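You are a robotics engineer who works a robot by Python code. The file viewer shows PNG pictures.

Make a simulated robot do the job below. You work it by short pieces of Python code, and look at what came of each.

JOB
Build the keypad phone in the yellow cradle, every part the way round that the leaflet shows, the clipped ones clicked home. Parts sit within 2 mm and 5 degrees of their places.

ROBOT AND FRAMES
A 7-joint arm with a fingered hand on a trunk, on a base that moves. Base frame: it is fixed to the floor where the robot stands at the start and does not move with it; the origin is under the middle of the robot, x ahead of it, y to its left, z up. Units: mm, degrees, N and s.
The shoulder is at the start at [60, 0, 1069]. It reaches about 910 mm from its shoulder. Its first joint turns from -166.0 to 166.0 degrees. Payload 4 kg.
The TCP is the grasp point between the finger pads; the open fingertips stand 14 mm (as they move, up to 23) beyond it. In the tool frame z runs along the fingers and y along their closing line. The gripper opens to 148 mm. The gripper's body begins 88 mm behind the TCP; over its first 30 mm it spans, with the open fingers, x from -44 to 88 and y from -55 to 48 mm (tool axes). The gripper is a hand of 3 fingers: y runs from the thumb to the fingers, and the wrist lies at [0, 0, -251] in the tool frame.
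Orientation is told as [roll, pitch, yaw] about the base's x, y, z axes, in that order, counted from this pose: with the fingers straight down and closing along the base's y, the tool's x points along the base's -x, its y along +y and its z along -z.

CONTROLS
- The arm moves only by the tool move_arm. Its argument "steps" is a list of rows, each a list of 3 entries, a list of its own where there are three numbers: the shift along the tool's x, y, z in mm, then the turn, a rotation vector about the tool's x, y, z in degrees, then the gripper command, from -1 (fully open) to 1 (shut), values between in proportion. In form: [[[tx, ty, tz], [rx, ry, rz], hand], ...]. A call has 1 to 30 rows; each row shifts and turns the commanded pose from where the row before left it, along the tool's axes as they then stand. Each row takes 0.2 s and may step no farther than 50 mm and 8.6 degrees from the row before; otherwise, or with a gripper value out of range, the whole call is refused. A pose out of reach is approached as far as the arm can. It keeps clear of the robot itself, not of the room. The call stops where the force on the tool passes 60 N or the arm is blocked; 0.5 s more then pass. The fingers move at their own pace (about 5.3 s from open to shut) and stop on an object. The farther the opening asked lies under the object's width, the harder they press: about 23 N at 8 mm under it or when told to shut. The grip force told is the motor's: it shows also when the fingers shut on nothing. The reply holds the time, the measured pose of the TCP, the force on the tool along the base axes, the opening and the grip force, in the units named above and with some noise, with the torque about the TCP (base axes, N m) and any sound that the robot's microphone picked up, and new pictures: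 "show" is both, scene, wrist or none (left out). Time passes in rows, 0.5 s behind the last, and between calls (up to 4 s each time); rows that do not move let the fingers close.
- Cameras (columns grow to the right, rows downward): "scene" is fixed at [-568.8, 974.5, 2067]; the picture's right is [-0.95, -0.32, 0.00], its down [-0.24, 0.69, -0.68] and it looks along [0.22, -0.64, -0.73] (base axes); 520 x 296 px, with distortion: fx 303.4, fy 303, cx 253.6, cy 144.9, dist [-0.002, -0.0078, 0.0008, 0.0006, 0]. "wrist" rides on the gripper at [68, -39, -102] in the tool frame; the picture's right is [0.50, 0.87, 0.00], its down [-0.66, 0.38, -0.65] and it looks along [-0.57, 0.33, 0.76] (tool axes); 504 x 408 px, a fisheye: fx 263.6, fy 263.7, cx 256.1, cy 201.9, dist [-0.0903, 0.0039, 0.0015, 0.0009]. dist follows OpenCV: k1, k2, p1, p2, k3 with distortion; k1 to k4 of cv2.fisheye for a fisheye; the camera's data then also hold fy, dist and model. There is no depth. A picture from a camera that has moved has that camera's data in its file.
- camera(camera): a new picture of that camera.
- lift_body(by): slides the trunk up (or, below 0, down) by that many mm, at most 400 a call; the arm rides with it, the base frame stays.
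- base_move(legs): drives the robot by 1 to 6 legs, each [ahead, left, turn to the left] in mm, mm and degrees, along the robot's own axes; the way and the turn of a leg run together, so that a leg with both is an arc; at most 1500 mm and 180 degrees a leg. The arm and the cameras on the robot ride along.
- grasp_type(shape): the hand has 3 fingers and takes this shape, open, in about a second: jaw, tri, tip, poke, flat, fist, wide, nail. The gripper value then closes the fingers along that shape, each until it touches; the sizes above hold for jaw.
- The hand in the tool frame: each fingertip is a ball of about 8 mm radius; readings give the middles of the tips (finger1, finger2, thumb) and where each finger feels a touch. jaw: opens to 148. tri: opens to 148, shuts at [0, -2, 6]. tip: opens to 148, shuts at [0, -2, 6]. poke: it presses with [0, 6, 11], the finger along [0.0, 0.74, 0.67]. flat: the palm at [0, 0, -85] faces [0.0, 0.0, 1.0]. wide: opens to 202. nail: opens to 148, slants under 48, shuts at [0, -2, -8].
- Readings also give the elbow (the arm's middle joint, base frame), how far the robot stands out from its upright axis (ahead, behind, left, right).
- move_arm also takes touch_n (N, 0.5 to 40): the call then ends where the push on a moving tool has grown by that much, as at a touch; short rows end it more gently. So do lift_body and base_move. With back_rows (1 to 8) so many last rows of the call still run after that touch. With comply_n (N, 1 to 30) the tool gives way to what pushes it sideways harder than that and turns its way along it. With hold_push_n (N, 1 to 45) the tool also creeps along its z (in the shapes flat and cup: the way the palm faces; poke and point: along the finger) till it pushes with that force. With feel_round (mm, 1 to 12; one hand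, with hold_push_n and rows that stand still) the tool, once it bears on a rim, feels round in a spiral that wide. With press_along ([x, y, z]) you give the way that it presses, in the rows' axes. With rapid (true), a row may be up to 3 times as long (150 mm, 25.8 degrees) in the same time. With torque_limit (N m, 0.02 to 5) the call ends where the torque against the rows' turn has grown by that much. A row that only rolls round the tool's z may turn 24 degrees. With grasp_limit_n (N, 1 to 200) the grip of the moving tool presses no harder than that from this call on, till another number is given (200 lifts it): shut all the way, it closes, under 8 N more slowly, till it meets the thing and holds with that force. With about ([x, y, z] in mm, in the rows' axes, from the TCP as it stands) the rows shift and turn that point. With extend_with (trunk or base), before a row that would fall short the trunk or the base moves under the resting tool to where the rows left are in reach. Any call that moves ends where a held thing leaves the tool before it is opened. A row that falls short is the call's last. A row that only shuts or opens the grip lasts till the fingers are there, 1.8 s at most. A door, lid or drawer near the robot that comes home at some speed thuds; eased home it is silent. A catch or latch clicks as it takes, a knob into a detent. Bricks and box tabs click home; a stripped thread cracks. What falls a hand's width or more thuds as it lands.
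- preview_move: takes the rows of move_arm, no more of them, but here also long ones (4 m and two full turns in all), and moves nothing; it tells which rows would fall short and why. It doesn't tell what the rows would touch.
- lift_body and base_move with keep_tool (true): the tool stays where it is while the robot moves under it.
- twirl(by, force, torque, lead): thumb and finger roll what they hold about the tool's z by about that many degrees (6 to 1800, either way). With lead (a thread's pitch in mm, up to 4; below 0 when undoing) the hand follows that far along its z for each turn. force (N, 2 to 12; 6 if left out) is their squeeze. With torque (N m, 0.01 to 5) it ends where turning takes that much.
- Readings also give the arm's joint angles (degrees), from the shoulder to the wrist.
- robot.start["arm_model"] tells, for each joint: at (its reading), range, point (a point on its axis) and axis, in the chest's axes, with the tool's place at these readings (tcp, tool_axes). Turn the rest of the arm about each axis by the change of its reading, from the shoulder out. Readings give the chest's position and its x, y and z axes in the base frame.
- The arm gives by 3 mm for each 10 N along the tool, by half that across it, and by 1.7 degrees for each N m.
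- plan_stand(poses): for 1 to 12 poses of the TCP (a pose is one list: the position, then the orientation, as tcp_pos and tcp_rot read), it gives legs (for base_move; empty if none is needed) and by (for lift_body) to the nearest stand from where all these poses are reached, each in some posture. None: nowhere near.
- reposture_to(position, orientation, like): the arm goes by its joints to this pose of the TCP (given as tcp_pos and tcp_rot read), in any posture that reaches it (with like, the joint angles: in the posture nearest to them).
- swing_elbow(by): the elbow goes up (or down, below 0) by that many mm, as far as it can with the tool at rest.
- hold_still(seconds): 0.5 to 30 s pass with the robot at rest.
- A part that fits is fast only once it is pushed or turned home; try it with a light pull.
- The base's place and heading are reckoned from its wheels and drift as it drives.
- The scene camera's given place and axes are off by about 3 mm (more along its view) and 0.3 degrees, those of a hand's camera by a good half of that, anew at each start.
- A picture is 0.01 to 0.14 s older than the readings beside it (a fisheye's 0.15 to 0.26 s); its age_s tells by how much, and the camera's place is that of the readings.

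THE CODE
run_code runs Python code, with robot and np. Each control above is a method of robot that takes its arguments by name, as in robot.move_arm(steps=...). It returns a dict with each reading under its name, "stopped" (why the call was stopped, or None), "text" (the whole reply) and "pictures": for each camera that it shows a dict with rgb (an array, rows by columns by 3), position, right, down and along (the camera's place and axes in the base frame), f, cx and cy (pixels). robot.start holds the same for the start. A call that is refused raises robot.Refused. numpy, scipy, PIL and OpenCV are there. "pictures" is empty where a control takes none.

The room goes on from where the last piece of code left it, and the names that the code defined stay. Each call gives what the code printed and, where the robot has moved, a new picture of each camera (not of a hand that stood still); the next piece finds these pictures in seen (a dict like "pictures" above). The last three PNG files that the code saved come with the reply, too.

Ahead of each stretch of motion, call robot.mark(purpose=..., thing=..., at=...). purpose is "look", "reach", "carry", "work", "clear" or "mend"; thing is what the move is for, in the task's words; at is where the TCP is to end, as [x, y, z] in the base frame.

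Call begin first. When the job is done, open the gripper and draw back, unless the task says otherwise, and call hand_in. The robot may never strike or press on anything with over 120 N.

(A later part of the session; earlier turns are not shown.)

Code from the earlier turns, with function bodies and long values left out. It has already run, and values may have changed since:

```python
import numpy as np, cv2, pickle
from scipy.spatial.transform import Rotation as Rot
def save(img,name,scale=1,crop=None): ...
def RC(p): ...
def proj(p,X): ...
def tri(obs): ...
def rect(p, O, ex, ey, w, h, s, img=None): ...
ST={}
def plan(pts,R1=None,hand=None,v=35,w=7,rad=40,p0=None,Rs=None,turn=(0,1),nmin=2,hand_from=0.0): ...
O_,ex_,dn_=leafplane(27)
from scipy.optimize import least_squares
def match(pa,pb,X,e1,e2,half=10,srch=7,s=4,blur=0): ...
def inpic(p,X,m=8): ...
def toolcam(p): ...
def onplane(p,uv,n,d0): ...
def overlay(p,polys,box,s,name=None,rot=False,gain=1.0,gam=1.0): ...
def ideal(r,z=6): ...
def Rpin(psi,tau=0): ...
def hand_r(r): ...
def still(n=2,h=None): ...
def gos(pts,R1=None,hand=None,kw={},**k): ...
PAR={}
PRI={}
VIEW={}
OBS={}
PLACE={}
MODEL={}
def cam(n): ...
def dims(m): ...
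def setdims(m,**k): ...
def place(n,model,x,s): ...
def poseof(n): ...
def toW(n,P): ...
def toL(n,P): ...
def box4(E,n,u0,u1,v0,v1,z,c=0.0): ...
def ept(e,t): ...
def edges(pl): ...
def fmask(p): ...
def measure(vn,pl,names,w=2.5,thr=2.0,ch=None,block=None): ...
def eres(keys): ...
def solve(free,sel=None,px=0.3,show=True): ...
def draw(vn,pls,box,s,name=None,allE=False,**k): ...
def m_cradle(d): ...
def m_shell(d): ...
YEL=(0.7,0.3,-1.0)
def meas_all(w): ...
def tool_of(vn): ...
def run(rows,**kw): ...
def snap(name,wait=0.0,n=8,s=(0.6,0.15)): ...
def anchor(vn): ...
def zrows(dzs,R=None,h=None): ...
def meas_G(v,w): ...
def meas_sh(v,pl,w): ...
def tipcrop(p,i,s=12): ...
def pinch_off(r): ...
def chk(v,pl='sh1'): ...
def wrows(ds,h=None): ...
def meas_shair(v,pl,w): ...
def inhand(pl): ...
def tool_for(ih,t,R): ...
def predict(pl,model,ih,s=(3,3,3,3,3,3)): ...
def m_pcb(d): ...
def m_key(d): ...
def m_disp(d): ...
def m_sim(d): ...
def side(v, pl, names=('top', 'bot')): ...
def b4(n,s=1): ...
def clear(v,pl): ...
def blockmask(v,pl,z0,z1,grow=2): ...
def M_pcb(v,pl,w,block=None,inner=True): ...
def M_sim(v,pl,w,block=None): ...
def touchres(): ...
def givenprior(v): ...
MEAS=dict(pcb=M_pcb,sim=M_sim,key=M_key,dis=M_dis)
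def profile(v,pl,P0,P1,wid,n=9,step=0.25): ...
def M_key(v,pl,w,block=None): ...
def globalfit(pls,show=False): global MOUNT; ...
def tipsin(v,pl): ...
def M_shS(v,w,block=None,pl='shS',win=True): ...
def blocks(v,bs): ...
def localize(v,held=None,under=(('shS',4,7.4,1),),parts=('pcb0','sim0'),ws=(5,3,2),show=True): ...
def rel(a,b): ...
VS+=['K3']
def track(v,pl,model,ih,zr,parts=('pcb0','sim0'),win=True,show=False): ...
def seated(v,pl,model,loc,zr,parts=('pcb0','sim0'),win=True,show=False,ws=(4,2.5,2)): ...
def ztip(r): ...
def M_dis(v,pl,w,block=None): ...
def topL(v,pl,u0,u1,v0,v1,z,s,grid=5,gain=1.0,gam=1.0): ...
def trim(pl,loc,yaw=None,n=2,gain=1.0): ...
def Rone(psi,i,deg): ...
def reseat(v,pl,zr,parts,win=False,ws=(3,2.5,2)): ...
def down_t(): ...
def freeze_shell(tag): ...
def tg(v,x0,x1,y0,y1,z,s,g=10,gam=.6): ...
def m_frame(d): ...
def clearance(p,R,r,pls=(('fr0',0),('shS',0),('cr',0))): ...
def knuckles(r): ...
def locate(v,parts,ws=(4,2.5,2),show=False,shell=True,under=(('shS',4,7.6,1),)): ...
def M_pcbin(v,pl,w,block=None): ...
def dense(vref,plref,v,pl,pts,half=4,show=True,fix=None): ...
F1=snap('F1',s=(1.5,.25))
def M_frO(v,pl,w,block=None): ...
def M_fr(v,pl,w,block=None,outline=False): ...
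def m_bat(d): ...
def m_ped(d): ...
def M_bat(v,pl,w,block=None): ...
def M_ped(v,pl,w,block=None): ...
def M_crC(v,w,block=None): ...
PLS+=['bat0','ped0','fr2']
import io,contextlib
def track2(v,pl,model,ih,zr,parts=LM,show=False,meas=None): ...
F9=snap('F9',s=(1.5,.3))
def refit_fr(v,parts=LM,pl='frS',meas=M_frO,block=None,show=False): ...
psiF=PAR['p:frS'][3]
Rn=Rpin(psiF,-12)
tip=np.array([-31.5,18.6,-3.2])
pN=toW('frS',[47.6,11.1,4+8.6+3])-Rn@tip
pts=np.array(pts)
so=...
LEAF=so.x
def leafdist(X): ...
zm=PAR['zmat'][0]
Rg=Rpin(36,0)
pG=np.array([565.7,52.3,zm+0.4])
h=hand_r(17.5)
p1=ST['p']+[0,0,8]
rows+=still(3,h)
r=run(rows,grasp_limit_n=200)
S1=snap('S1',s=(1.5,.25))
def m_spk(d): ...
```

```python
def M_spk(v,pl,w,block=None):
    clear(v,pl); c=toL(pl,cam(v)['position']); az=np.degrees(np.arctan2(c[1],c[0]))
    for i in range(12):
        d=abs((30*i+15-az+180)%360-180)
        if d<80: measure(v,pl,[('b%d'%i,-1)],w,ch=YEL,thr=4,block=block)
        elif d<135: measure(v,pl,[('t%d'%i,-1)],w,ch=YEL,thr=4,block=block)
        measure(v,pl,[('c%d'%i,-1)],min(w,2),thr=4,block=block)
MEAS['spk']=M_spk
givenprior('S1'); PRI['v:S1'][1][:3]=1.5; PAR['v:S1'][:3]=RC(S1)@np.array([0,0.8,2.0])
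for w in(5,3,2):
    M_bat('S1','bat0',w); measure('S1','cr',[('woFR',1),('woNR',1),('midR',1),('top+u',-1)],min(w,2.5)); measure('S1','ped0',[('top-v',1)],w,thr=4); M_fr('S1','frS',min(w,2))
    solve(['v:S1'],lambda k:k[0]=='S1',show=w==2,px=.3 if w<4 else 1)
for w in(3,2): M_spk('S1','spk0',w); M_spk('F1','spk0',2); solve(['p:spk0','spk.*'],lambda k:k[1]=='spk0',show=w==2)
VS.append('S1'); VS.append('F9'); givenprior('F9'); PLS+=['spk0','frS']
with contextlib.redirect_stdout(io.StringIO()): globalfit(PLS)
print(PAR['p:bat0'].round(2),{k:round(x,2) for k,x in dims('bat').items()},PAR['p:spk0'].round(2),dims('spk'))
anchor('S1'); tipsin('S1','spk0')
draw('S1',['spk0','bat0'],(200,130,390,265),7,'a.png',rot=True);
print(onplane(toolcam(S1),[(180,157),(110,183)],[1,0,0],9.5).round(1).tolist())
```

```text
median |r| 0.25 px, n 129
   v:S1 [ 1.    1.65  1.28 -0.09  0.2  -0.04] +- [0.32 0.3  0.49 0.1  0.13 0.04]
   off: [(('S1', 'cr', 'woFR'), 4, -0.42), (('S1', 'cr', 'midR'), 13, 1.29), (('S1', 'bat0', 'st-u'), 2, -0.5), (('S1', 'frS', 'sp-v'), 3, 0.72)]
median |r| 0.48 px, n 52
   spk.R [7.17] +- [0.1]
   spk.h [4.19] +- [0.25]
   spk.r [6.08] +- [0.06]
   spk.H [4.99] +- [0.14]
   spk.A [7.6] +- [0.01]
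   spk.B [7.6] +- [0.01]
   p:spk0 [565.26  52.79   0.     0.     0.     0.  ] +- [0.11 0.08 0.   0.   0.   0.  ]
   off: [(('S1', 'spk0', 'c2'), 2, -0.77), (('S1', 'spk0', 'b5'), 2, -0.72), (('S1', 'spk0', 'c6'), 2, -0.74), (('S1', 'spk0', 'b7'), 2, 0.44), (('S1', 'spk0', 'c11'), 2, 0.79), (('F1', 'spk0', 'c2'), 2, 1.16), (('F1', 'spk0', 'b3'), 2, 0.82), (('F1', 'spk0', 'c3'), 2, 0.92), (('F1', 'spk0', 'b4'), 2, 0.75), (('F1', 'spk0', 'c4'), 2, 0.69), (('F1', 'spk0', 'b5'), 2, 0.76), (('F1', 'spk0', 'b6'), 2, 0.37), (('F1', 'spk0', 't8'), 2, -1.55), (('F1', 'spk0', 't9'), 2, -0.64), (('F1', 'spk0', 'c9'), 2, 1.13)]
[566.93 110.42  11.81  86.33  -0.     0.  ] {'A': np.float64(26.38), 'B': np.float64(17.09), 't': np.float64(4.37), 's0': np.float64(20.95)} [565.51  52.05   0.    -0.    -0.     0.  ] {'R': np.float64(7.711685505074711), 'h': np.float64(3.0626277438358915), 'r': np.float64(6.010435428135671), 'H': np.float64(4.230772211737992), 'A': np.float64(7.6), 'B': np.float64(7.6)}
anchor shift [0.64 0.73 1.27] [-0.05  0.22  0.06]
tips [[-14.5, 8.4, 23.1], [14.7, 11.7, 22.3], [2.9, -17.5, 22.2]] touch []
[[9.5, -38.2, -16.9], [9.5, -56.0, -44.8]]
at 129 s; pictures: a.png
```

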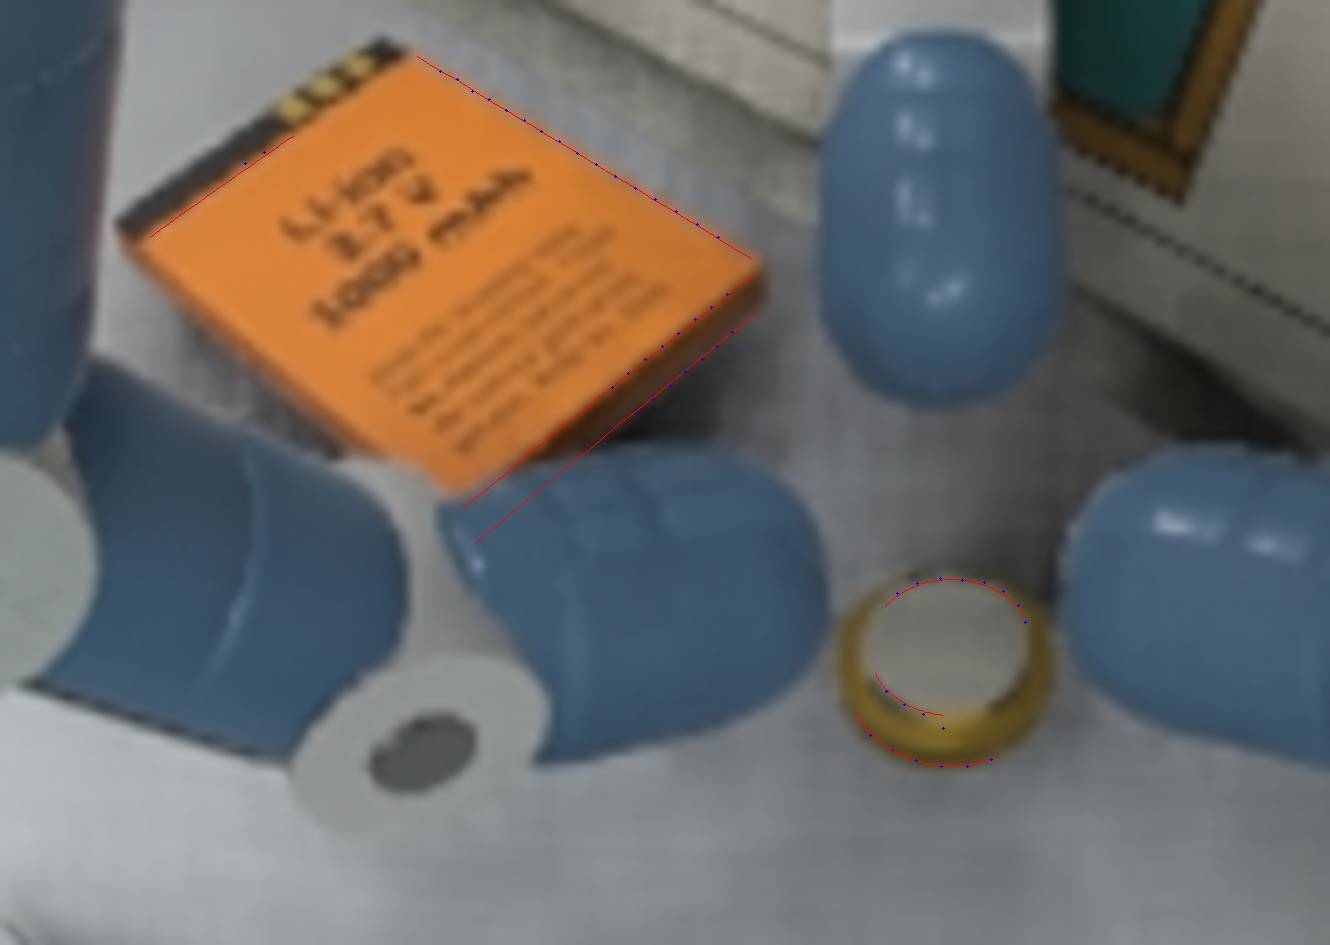

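```python
zm=PAR['zmat'][0]; Rg=Rpin(36,0); pG=toW('spk0',[0,0,0.3])
r=run(plan([pG+[0,0,7],pG+[0,0,3]],Rg,v=5,rad=2)+zrows([-0.8]*7,Rg),touch_n=2)
r=run(still(6,1.0),grasp_limit_n=5,hold_push_n=2.5)
ST['p'],ST['R']=pG,Rg
S2=snap('S2',s=(1.5,.25))
overlay(S2,[],(190,130,330,250),8,'a.png',rot=True);
```

```text
(pose from readings)
stopped=stopped in row 11: the force on the tool changed by as much as was asked; the commanded pose now lies on the row's line, as far along as the tool got; time_s=131.4; tcp_pos=[563.1, 49.7, 803.0]; tcp_rot=[0.0, 0.2, 5.9]; wrist_force=[0.2, -0.4, 0.2]; wrist_torque=[-0.02, -0.03, -0.01]; width=19.0; grip_force=0.0; shape=nail; fingertips=[[14.5, 9.0, -8.5], [-14.9, 9.2, -7.9], [-0.1, -18.6, -7.7]]; touch=[None, [-14.8, 8.9, 0.1], [0.2, -17.9, 0.0]]; joint angles=[-0.2, 56.5, -34.9, 83.3, 37.1, 52.1, -141.9]; joints allow a turn about the tool's z of=[330.0, -90.0]; stopped in row 11=the force on the tool changed by as much as was asked; the commanded pose now lies on the row's line, as far along as the tool got
est [565.04  51.83 803.14] [-0.03  0.22  6.06] reading-est [-1.94 -2.13 -0.14]
(pose from readings)
stopped=None; time_s=133.2; tcp_pos=[563.2, 49.7, 803.2]; tcp_rot=[0.0, 0.2, 5.9]; wrist_force=[0.6, 0.7, 3.1]; mean force=[-0.37, 0.27, 2.36]; wrist_torque=[-0.02, -0.01, -0.04]; width=11.8; grip_force=5.3; shape=nail; fingertips=[[12.1, 7.1, -9.3], [-11.5, 6.6, -8.9], [0.2, -12.9, -8.6]]; touch=[[7.8, 4.1, -3.2], [-6.2, 4.3, -2.5], [1.1, -7.8, -1.9]]; joint angles=[-0.2, 56.5, -34.9, 83.2, 37.1, 52.1, -141.8]; joints allow a turn about the tool's z of=[330.0, -90.0]
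est [565.14  51.83 803.34] [-0.03  0.22  6.06] reading-est [-1.94 -2.13 -0.14]
given-est cam [-0.79 -1.6  -0.44]
at 133 s; pictures: scene, wrist, a.png
```

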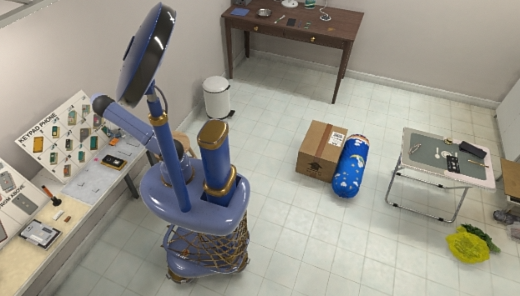

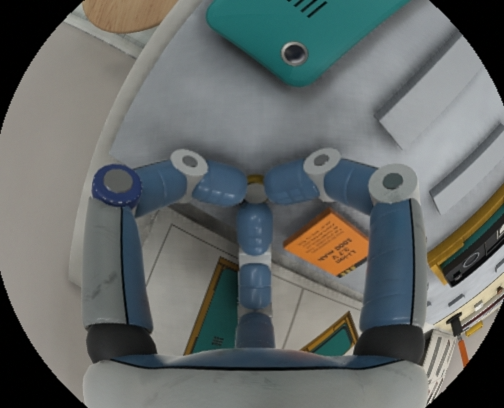

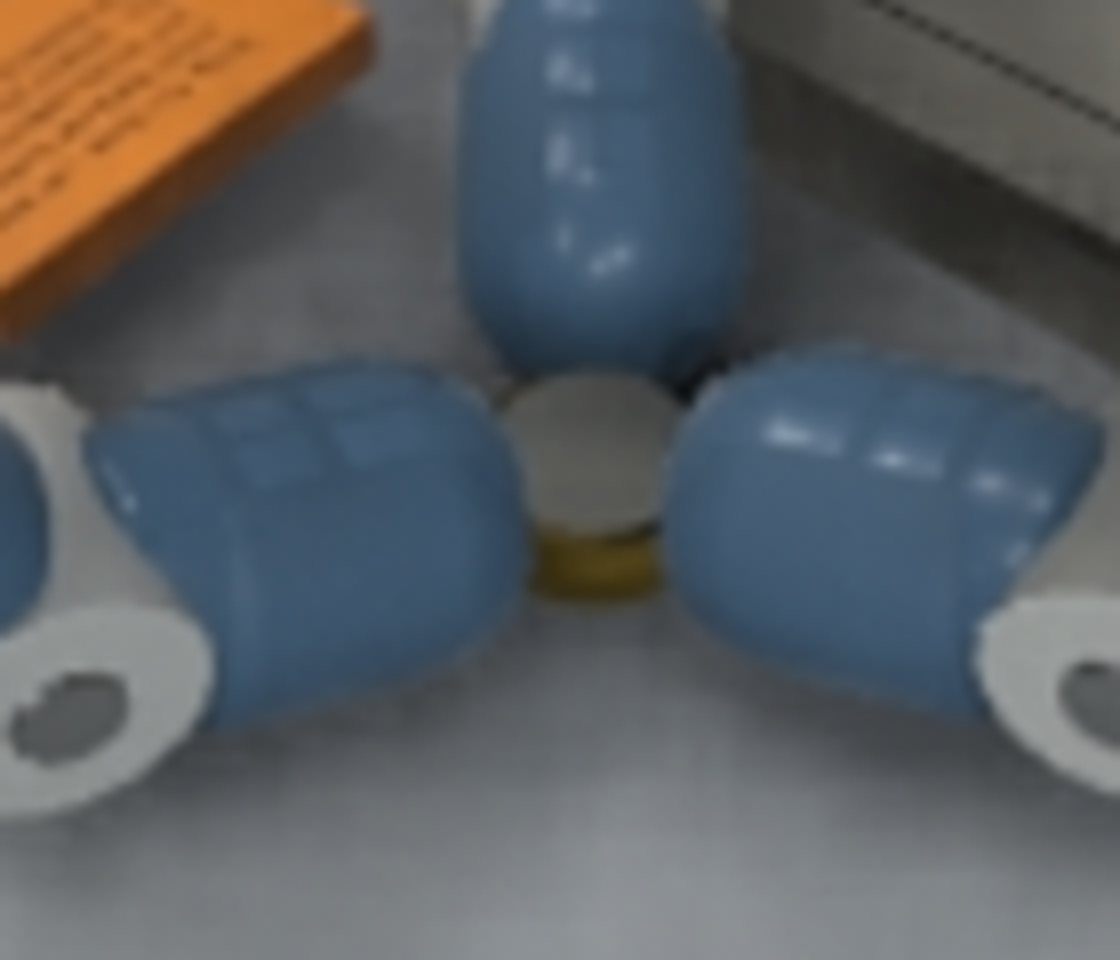

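```python
import inspect
zm=PAR['zmat'][0]
tgt=toW('frS',[25.85,0,3.08]); print(tgt,poseof('frS')[0]-[0,0,zm])
robot.mark(purpose='carry',thing='speaker',at=(tgt+[0,0,0.3]).round(1).tolist())
r=run(zrows([4,8,8,8]))
print(ST['r']['touch'],ST['r']['width'],ST['r']['grip_force'],ST['p'])
if ST['r']['stopped'] is None and ST['r']['width']>8:
    R1=Rpin(-3.4,0)
    r=gos([ST['p']+[-5,12,12],tgt+[0,-15,22],tgt+[0,0,9]],R1,v=28)
    snap('K1')
    print(ST['r']['text'])
```

```text
[502.7495405  234.37939046 825.73932086] [476.94584834 235.92600586  18.12190302]
stopped=None; time_s=134.4; tcp_pos=[563.4, 50.5, 830.6]; tcp_rot=[0.0, 0.2, 5.9]; wrist_force=[0.5, 0.4, 0.8]; wrist_torque=[0.01, 0.02, 0.01]; width=11.7; grip_force=4.7; shape=nail; fingertips=[[12.1, 7.1, -9.3], [-11.5, 6.6, -8.9], [0.2, -12.9, -8.6]]; touch=[[7.3, 4.0, -1.6], [-5.8, 3.3, -0.7], [1.2, -7.2, -1.9]]; joint angles=[-0.8, 53.6, -35.8, 83.3, 35.2, 54.6, -140.7]; joints allow a turn about the tool's z of=[330.0, -90.0]
est [565.51  52.05 832.84] [0. 0. 6.] reading-est [-2.11 -1.55 -2.24]
[[7.3, 4.0, -1.6], [-5.8, 3.3, -0.7], [1.2, -7.2, -1.9]] 11.7 4.7 [565.51073316  52.05298157 832.83743744]
stopped=None; time_s=137.1; tcp_pos=[500.8, 230.5, 831.8]; tcp_rot=[0.2, -0.3, -33.5]; wrist_force=[-0.3, -0.5, 0.4]; mean force=[-0.05, 0.12, 0.12]; wrist_torque=[0.02, -0.01, 0.03]; width=11.7; grip_force=5.0; shape=nail; fingertips=[[12.1, 7.1, -9.3], [-11.5, 6.6, -8.9], [0.2, -12.9, -8.6]]; touch=[[7.9, 4.1, -1.6], [-5.9, 3.2, -2.0], [0.8, -7.6, -1.9]]; joint angles=[-31.9, 43.8, -44.6, 109.8, 43.9, 44.7, -94.6]; joints allow a turn about the tool's z of=[280.0, -160.0]
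est [502.75 234.38 834.74] [  0.    0.  -33.4] reading-est [-1.95 -3.88 -2.94]
given-est cam [-1.27 -4.44 -2.14]
time_s: 137.1
tcp_pos: [500.8, 230.5, 831.8]
tcp_rot: [0.2, -0.3, -33.5]
wrist_force: [-0.3, -0.5, 0.4]
mean force: [-0.05, 0.12, 0.12]
wrist_torque: [0.02, -0.01, 0.03]
width: 11.7
grip_force: 5.0
shape: nail
fingertips: [[12.1, 7.1, -9.3], [-11.5, 6.6, -8.9], [0.2, -12.9, -8.6]]
touch: [[7.9, 4.1, -1.6], [-5.9, 3.2, -2.0], [0.8, -7.6, -1.9]]
joint angles: [-31.9, 43.8, -44.6, 109.8, 43.9, 44.7, -94.6]
elbow: [289.4, 362.6, 1292.4]
joints allow a turn about the tool's z of: [280.0, -160.0]
trunk travel left (down, up): [-504.0, 86.0]
robot x, y, heading: [-0.0, 252.5, -0.2]
stands out: [567.0, 285.0, 342.0, 296.0]
chest position: [1.6, 251.6, 1068.2]
chest axes: [[1.0, -0.0037, -0.0001], [0.0037, 1.0, 0.0], [0.0001, 0.0, 1.0]]
at 137 s; pictures: scene, wrist
```

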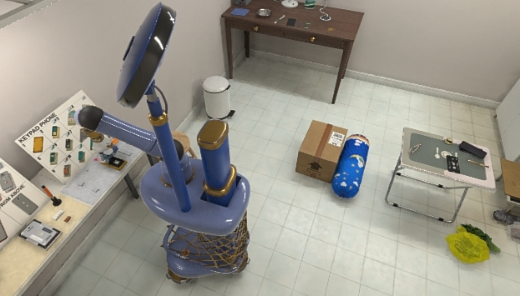

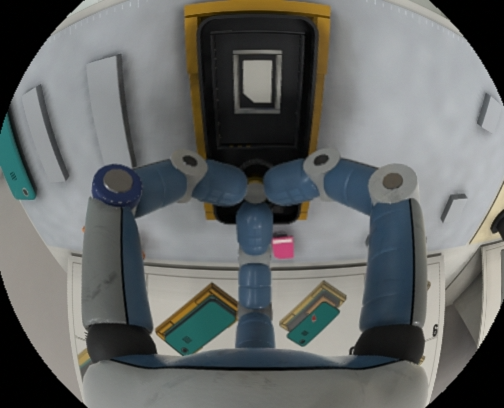

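```python
print(dims('fr'),dims('spk'))
print(list(MODEL['fr'](dims('fr')).keys()) if callable(MODEL['fr']) else MODEL['fr'])
overlay(cam('K1'),[],(170,0,345,265),4.5,'a.png',rot=True,gam=0.6)
draw('K1',['cr','frS','sim0'],(170,0,345,265),4.5,'b.png',rot=True,gam=0.6)
```

```text
{'A': np.float64(55.56999685481563), 'B': np.float64(23.85480935300737), 'h': np.float64(6.707949685749211), 't': np.float64(1.6070280659528917), 'f': np.float64(0.660836370824361), 'ru': np.float64(25.91817180227496), 'rz': np.float64(2.6817119905828823), 'ro': np.float64(10.112688092390277), 'ri': np.float64(8.076337072853308), 'su': np.float64(-23.741024558194166), 'sa': np.float64(14.907000328051387), 'sb': np.float64(9.954071617085189), 'sz': np.float64(1.4976621066122409), 'pa': np.float64(10.009225365029339), 'pb': np.float64(6.0209537919431275)} {'R': np.float64(7.711685505074711), 'h': np.float64(3.0626277438358915), 'r': np.float64(6.010435428135671), 'H': np.float64(4.230772211737992), 'A': np.float64(7.6), 'B': np.float64(7.6)}
['top+u', 'top-u', 'top+v', 'top-v', 'rin+u', 'rin-u', 'rin+v', 'rin-v', 'bot+u', 'bot-u', 'bot+v', 'bot-v', 'ro', 'ri', 'so+u', 'so-u', 'so+v', 'so-v', 'sf+u', 'sf-u', 'sf+v', 'sf-v', 'sp+u', 'sp-u', 'sp+v', 'sp-v']
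at 137 s; pictures: a.png, b.png
```

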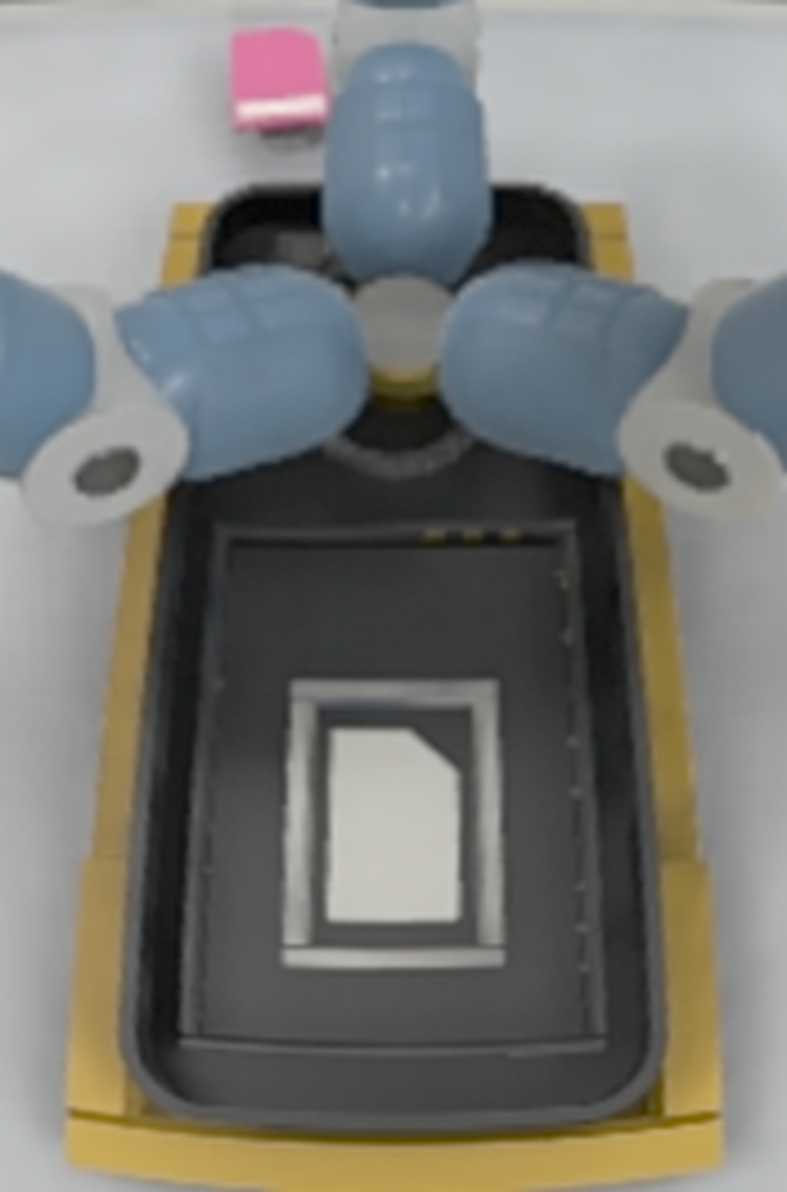

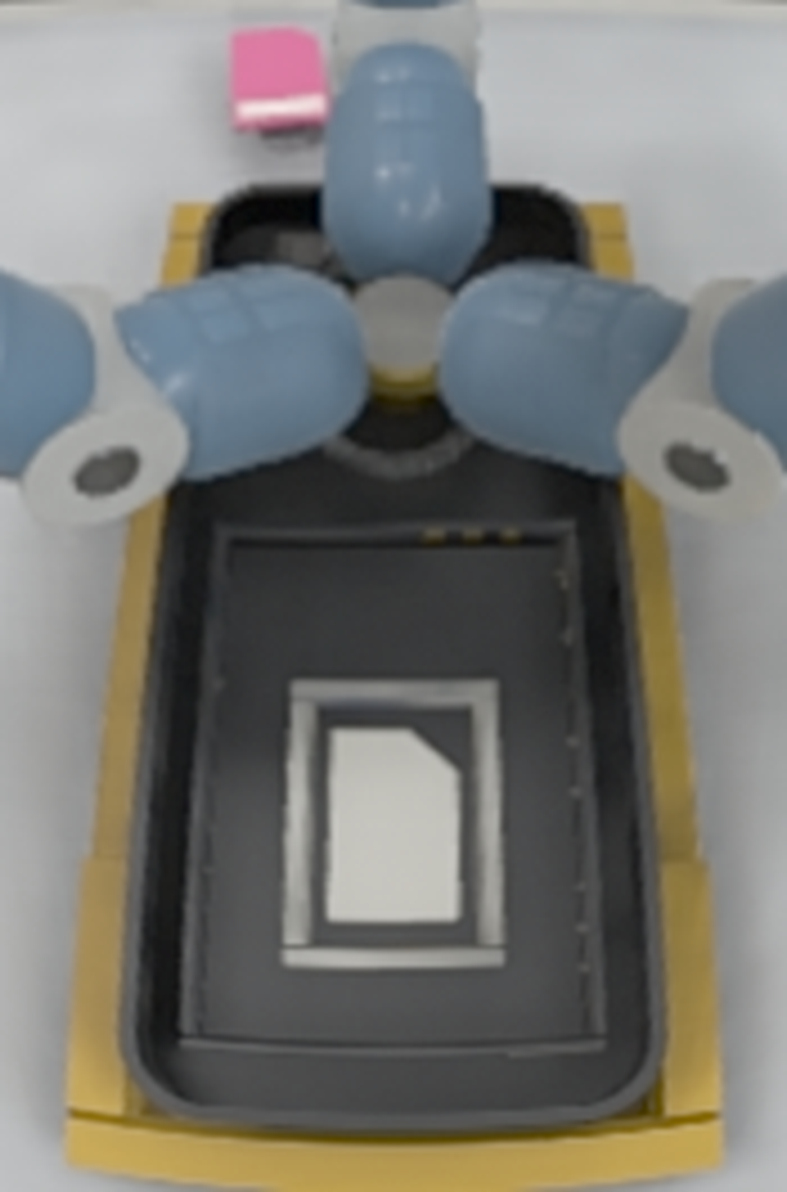

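```python
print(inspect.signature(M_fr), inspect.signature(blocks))
def locF(v,parts=('sim0',),under=(),show=True,ws=(4,2.5,2)):
    for w in ws:
        b0=blocks(v,list(under)+[('shS',4,15.1,1)]); b1=blocks(v,list(under)) if under else None
        for q in parts: MEAS[PLACE[q]](v,q,w,b0)
        M_crC(v,w,b0); M_fr(v,'frS',w,b1)
        solve(['v:'+v],lambda k:k[0]==v and k[1] in tuple(parts)+('cr','frS'),show=show and w==ws[-1],px=0.3 if w<4 else 1.0)
    anchor(v)
    print('tcp in frS',toL('frS',ST['p']).round(2))
locF('K1')
tipsin('K1','frS')
draw('K1',['cr','frS','sim0'],(170,0,345,265),4.5,'b.png',rot=True,gam=0.6,allE=True)
```

```text
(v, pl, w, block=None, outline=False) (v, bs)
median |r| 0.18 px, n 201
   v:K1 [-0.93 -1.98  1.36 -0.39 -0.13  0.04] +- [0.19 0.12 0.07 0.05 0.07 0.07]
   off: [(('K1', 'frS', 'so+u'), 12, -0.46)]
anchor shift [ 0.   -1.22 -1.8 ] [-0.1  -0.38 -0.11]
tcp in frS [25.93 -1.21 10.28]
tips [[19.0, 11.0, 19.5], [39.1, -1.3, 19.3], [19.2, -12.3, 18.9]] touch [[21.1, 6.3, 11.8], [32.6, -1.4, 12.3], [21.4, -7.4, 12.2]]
at 137 s; pictures: b.png
```

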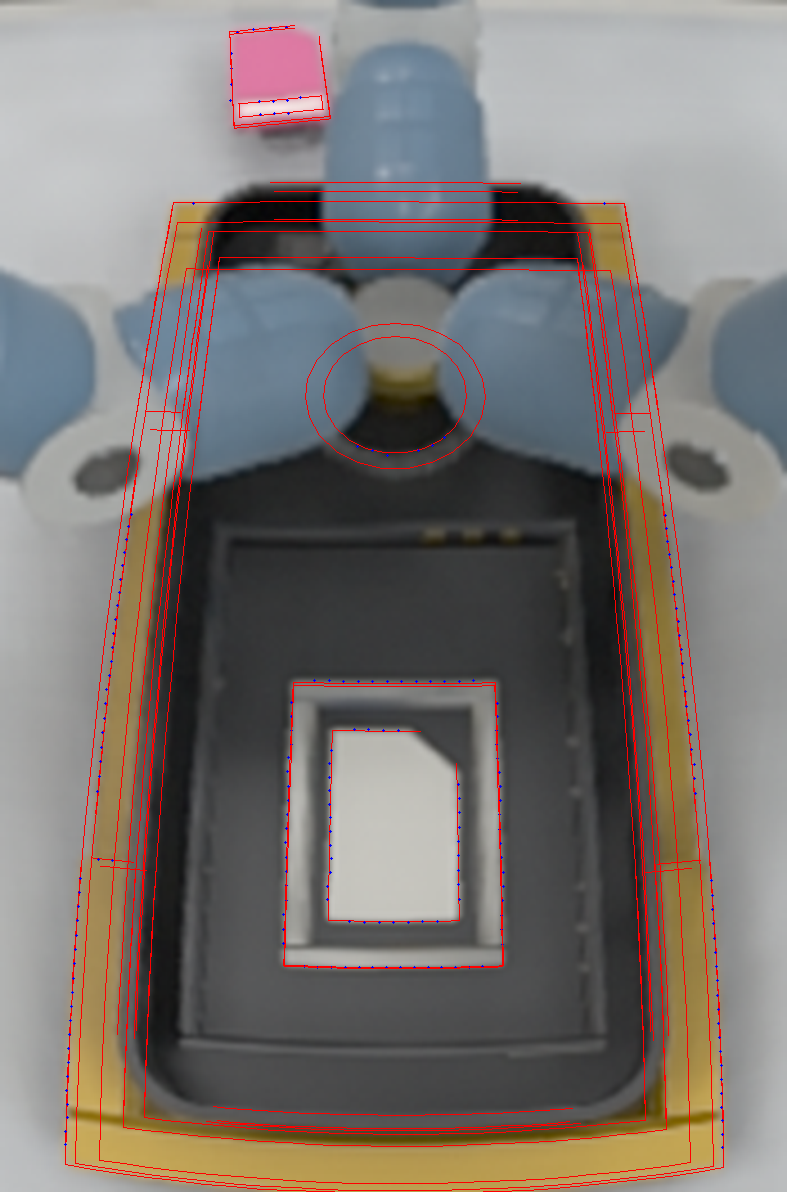

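```python
ihK=(np.array([0,0,0.3]),ST['R'].T@Rot.from_euler('z',-3.4,degrees=True).as_matrix())
predict('spK1','spk',ihK)
print(list(VIEW.keys()))
draw('K1',['spK1'],(230,160,280,215),18,'b.png',rot=True,gam=0.6,allE=True)
overlay(cam('K1'),[],(230,160,280,215),18,'a.png',rot=True,gam=0.6)
print([k for k in PLACE if 'sp' in k])
```

```text
['H2', 'G1', 'w1', 'G2', 'G3', 'G4', 'G5', 'G6', 'G7', 'G8', 'G9', 'G10', 'G11', 'G12', 'G13', 'G14', 'C1', 'C2', 'K1', 'K2', 'K3', 'K4', 'K5', 'D1', 'D2', 'D3', 'D4', 'D5', 'D6', 'D7', 'D8', 'D9', 'P1', 'P2', 'P3', 'P4', 'P5', 'P6', 'F1', 'F2', 'F3', 'F4', 'F5', 'F6', 'F7', 'F8', 'F9', 'S1', 'S2']
['spk0', 'spK1']
at 137 s; pictures: b.png, a.png
```

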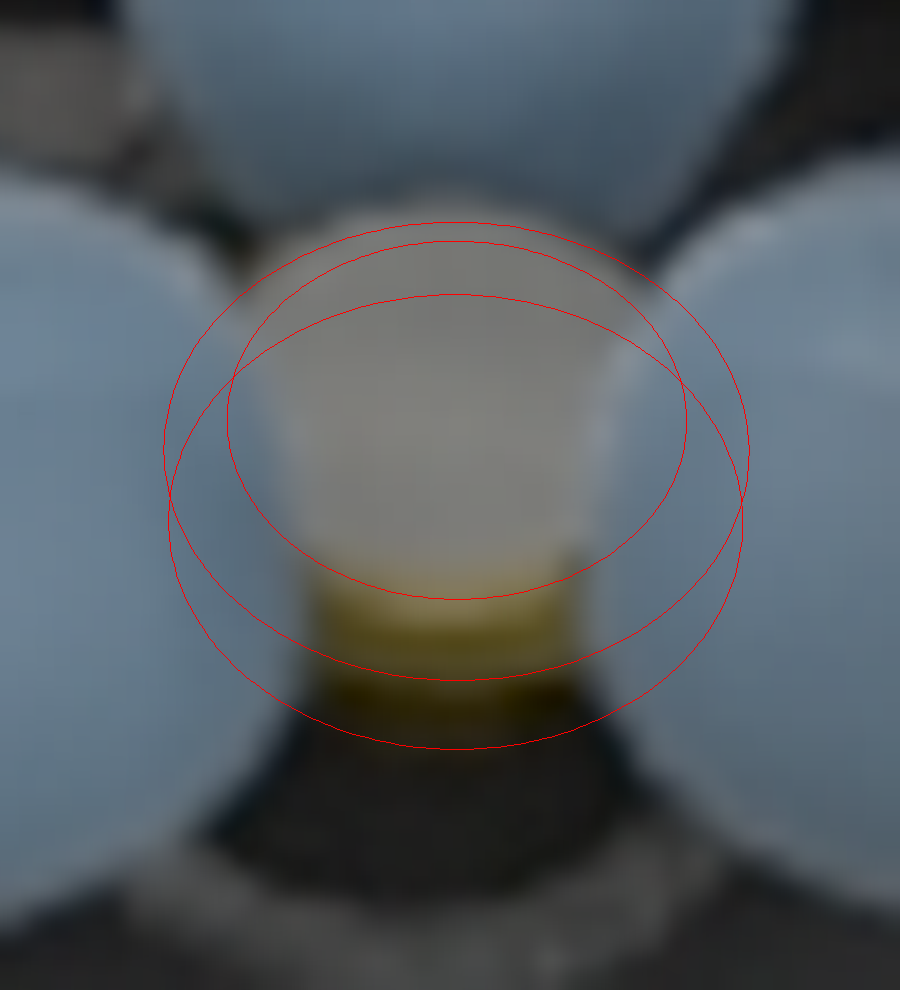

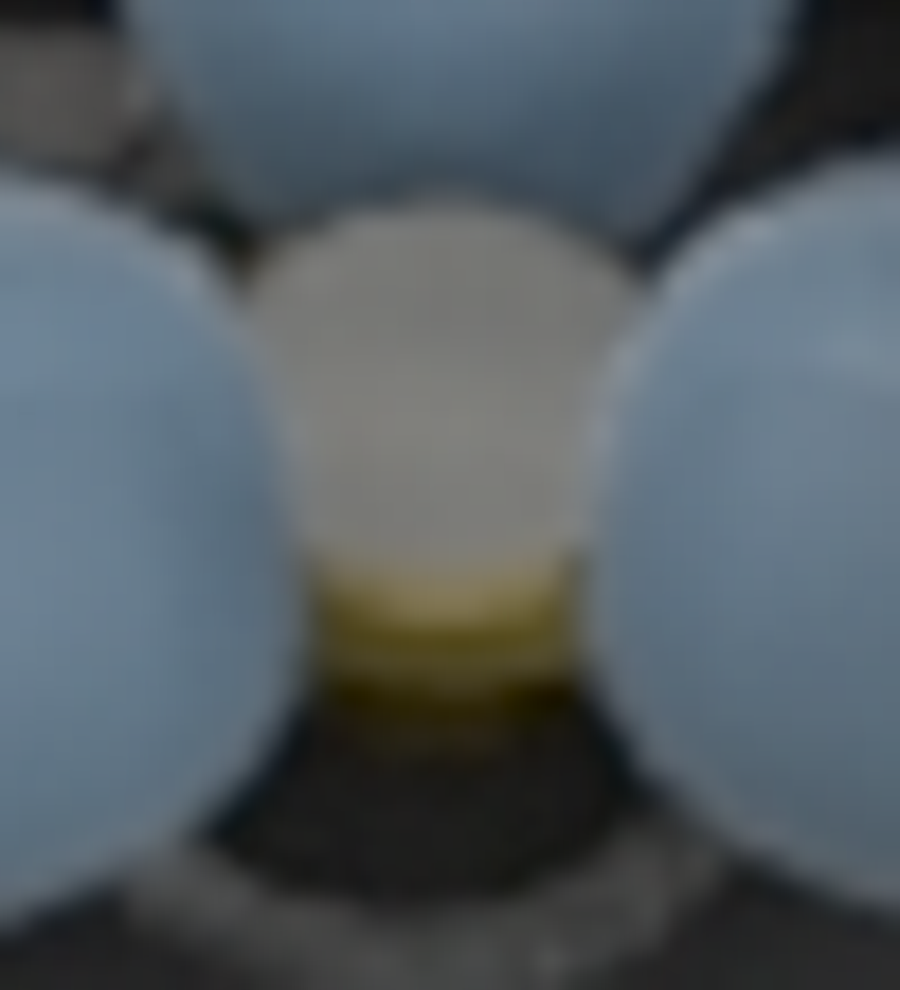

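```python
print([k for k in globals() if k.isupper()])
def ballout(v,X,Rb=7.6):
    c=cam(v)['position']; d=X-c; L=np.linalg.norm(d); d/=L
    a=np.cross(d,[0,0,1.]); a/=np.linalg.norm(a); b=np.cross(d,a); t=np.linspace(0,2*np.pi,60)
    rr=Rb*np.sqrt(1-(Rb/L)**2)
    return X-d*Rb*Rb/L+rr*(np.outer(np.cos(t),a)+np.outer(np.sin(t),b))
p,R=tool_of('K1')
P=[ballout('K1',p+R@t) for t in ideal(13.4,-8.9)]
P2=[ballout('K1',p+R@t) for t in VIEW['K1']['tips']]
overlay(cam('K1'),P+P2,(215,155,295,240),12,'a.png',rot=True,gam=0.6)
print(PAR.get('he'),[k for k in PAR if ':' not in k])
```

```text
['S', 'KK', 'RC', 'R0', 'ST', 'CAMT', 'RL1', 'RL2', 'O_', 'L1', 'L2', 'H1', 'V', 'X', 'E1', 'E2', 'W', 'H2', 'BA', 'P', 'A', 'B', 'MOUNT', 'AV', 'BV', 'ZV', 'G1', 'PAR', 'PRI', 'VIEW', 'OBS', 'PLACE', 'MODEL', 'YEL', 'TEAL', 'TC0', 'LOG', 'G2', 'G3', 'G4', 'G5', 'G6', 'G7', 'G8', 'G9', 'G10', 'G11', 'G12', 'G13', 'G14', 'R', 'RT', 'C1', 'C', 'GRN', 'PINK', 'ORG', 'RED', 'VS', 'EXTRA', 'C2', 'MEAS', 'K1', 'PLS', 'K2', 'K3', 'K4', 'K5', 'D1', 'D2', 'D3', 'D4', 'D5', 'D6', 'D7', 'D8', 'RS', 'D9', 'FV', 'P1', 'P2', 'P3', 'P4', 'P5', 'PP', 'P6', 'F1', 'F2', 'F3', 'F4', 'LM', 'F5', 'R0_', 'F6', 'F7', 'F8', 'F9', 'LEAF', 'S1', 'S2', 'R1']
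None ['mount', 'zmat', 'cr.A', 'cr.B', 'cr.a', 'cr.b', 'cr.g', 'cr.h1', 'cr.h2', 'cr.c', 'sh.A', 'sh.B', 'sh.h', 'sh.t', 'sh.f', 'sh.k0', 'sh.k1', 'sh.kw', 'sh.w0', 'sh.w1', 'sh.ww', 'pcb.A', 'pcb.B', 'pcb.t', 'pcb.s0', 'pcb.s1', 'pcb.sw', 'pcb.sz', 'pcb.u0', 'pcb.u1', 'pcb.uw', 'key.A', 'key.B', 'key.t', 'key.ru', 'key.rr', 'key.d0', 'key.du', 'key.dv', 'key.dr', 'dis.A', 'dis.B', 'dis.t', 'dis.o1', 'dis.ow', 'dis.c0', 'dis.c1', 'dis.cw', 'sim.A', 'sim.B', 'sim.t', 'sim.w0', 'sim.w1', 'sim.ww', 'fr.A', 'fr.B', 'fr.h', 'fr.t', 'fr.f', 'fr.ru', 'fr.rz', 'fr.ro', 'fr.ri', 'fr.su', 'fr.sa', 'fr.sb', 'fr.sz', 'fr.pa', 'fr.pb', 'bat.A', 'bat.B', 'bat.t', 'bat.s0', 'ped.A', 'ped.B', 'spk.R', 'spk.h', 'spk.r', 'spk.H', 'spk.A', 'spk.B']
at 137 s; pictures: a.png
```

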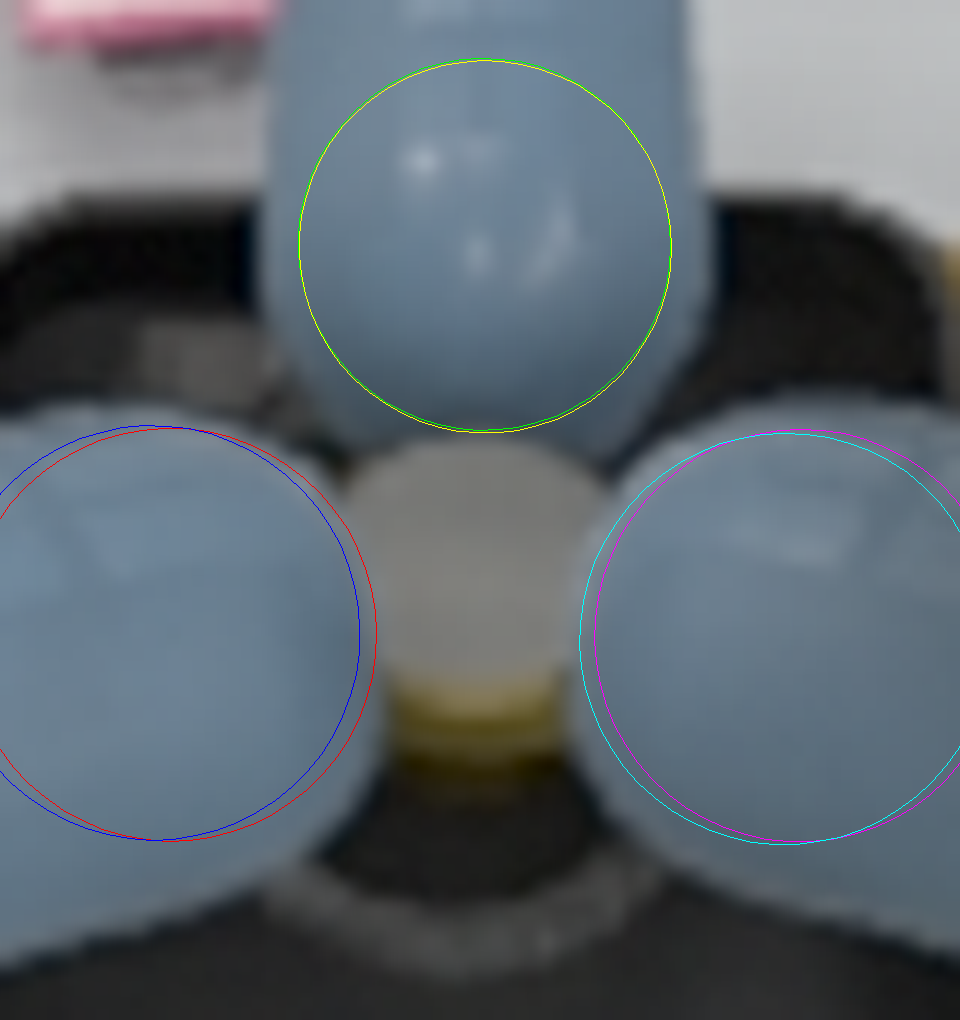

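```python
for k in [k for k in OBS if k[0]=='K1' and k[1] not in('sim0','cr','frS')]: del OBS[k]
if 'K1' in VS: print('K1 in VS')
Rf=poseof('frS')[1]; print(Rot.from_matrix(Rf).as_euler('ZYX',degrees=True))
run(plan([toW('frS',[26.0,-0.35,5.2])],Rpin(-3.4,0),v=2.0,nmin=3)+still(2))
snap('Sp2'); locF('Sp2'); tipsin('Sp2','frS')
draw('Sp2',['frS'],(215,155,295,240),12,'b.png',rot=True,gam=0.6,allE=True)
```

```text
K1 in VS
[-3.43007666  0.0000174   0.00000123]
stopped=None; time_s=138.4; tcp_pos=[502.1, 233.5, 827.1]; tcp_rot=[-0.1, -0.1, -33.4]; wrist_force=[0.0, 0.2, 0.3]; mean force=[0.06, 0.51, -0.09]; wrist_torque=[0.03, 0.01, 0.02]; width=11.7; grip_force=5.1; shape=nail; fingertips=[[12.1, 7.1, -9.3], [-11.5, 6.6, -8.9], [0.2, -12.9, -8.6]]; touch=[[7.3, 4.1, -2.1], [-5.7, 4.0, -1.9], [1.1, -8.0, -1.3]]; joint angles=[-31.9, 44.6, -44.3, 109.5, 44.0, 44.7, -94.1]; joints allow a turn about the tool's z of=[280.0, -160.0]
est [502.88 234.02 827.86] [  0.    0.  -33.4] reading-est [-0.78 -0.52 -0.76]
given-est cam [-0.2  -0.78  1.54]
median |r| 0.18 px, n 203
   v:Sp2 [ 1.12 -0.08 -0.87  0.01 -0.14 -0.05] +- [0.19 0.12 0.07 0.05 0.07 0.07]
   off: [(('Sp2', 'sim0', 'wh-u'), 2, 0.99)]
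anchor shift [-0.59  0.83  0.6 ] [-0.14  0.01 -0.05]
tcp in frS [25.36  0.44  5.8 ]
tips [[18.4, 12.7, 15.1], [38.6, 0.4, 14.7], [18.7, -10.6, 14.4]] touch [[21.1, 7.7, 7.9], [32.3, 1.1, 7.7], [20.4, -5.9, 7.1]]
at 138 s; pictures: scene, wrist, b.png
```

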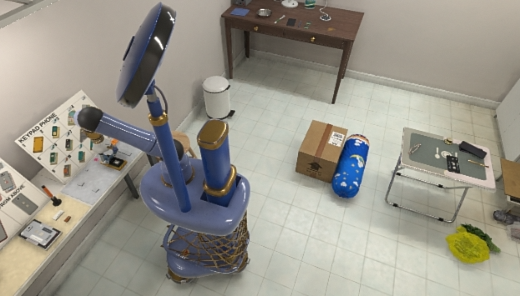

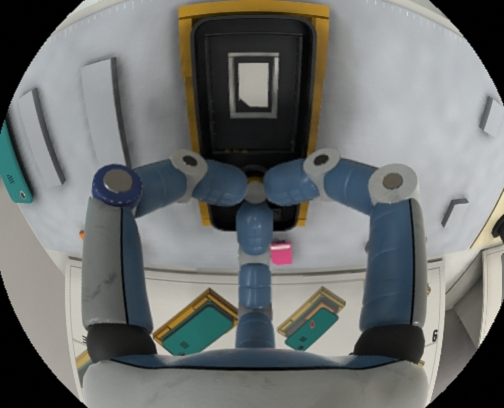

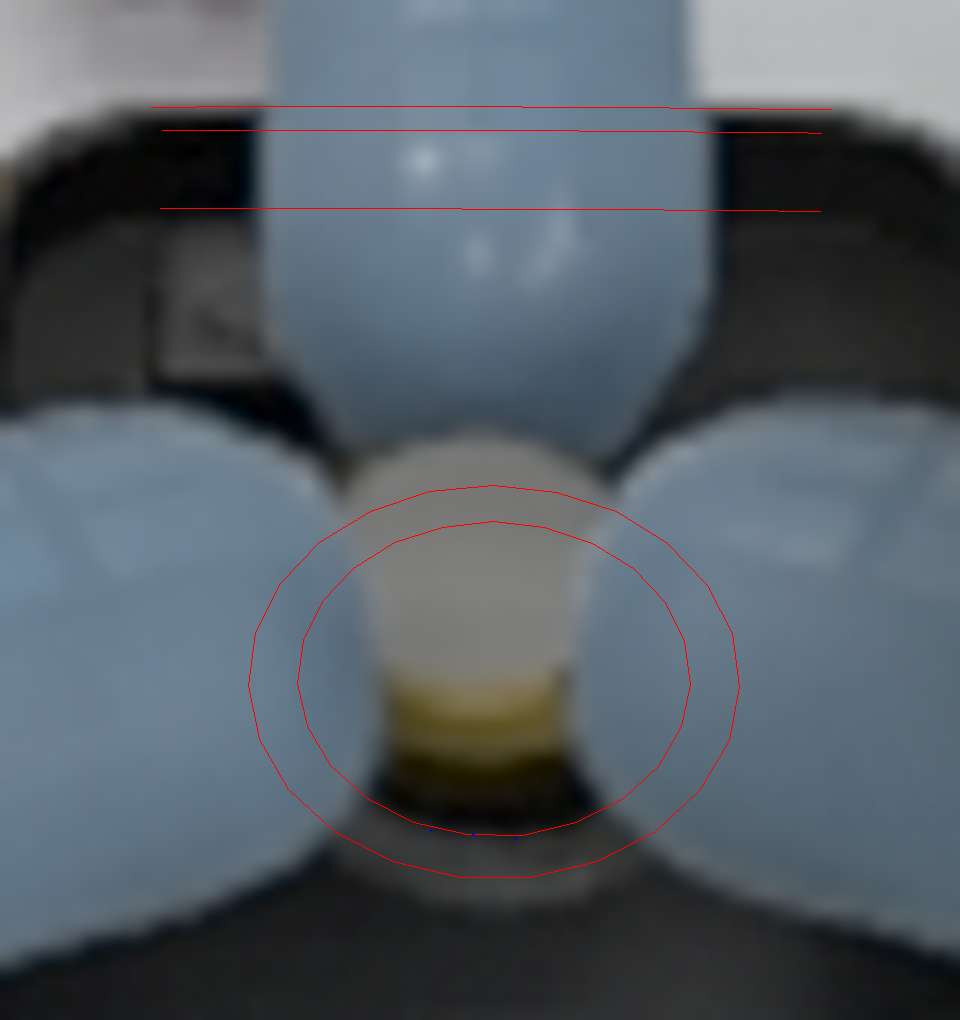

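```python
VS=[v for v in VS if v!='K1']
d=toW('frS',[25.95,-0.25,5.8])-ST['p']; d[2]=0
p_before=ST['p'].copy(); R_before=Rpin(-3.4,0)
r=run(wrows([d+[0,0,-1.0],[0,0,-0.9],[0,0,-0.7],[0,0,-0.6],[0,0,-0.6],[0,0,-0.5],[0,0,-0.5],[0,0,-0.5]]),touch_n=1.8)
ST['R']=R_before
snap('Sp3',s=(1.5,0.3)); locF('Sp3'); tipsin('Sp3','frS')
draw('Sp3',['frS'],(215,155,295,240),12,'b.png',rot=True,gam=0.6,allE=True)
```

```text
(pose from readings)
stopped=stopped in row 7: the force on the tool changed by as much as was asked; the commanded pose now lies on the row's line, as far along as the tool got; time_s=140.3; tcp_pos=[501.4, 232.4, 822.7]; tcp_rot=[0.0, 0.0, -33.4]; wrist_force=[0.1, 0.2, 1.2]; wrist_torque=[0.01, -0.02, 0.01]; width=11.8; grip_force=5.0; shape=nail; fingertips=[[12.0, 6.2, -9.5], [-11.5, 6.6, -8.9], [0.2, -12.9, -8.6]]; touch=[[10.5, 6.6, -2.9], [-6.4, 4.0, -2.0], [-0.4, -9.4, -1.8]]; joint angles=[-31.5, 45.0, -43.8, 109.4, 44.3, 44.3, -94.4]; joints allow a turn about the tool's z of=[280.0, -160.0]; stopped in row 7=the force on the tool changed by as much as was asked; the commanded pose now lies on the row's line, as far along as the tool got
est [501.59 233.75 824.06] [ -0.03   0.03 -33.45] reading-est [-0.19 -1.35 -1.36]
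given-est cam [ 1.4  -0.41  0.24]
median |r| 0.13 px, n 212
   v:Sp3 [ 1.2   1.24  0.09 -0.02 -0.15 -0.11] +- [0.2  0.11 0.06 0.05 0.08 0.08]
   off: [(('Sp3', 'sim0', 'wh-u'), 3, 0.46)]
anchor shift [1.09 0.78 0.77] [-0.19 -0.01 -0.02]
tcp in frS [25.76  0.14  2.17]
tips [[18.5, 11.5, 11.6], [39.0, 0.1, 11.1], [19.1, -10.9, 10.8]] touch [[20.0, 11.1, 5.0], [33.3, 0.4, 4.2], [21.4, -8.2, 4.0]]
at 140 s; pictures: scene, wrist, b.png
```

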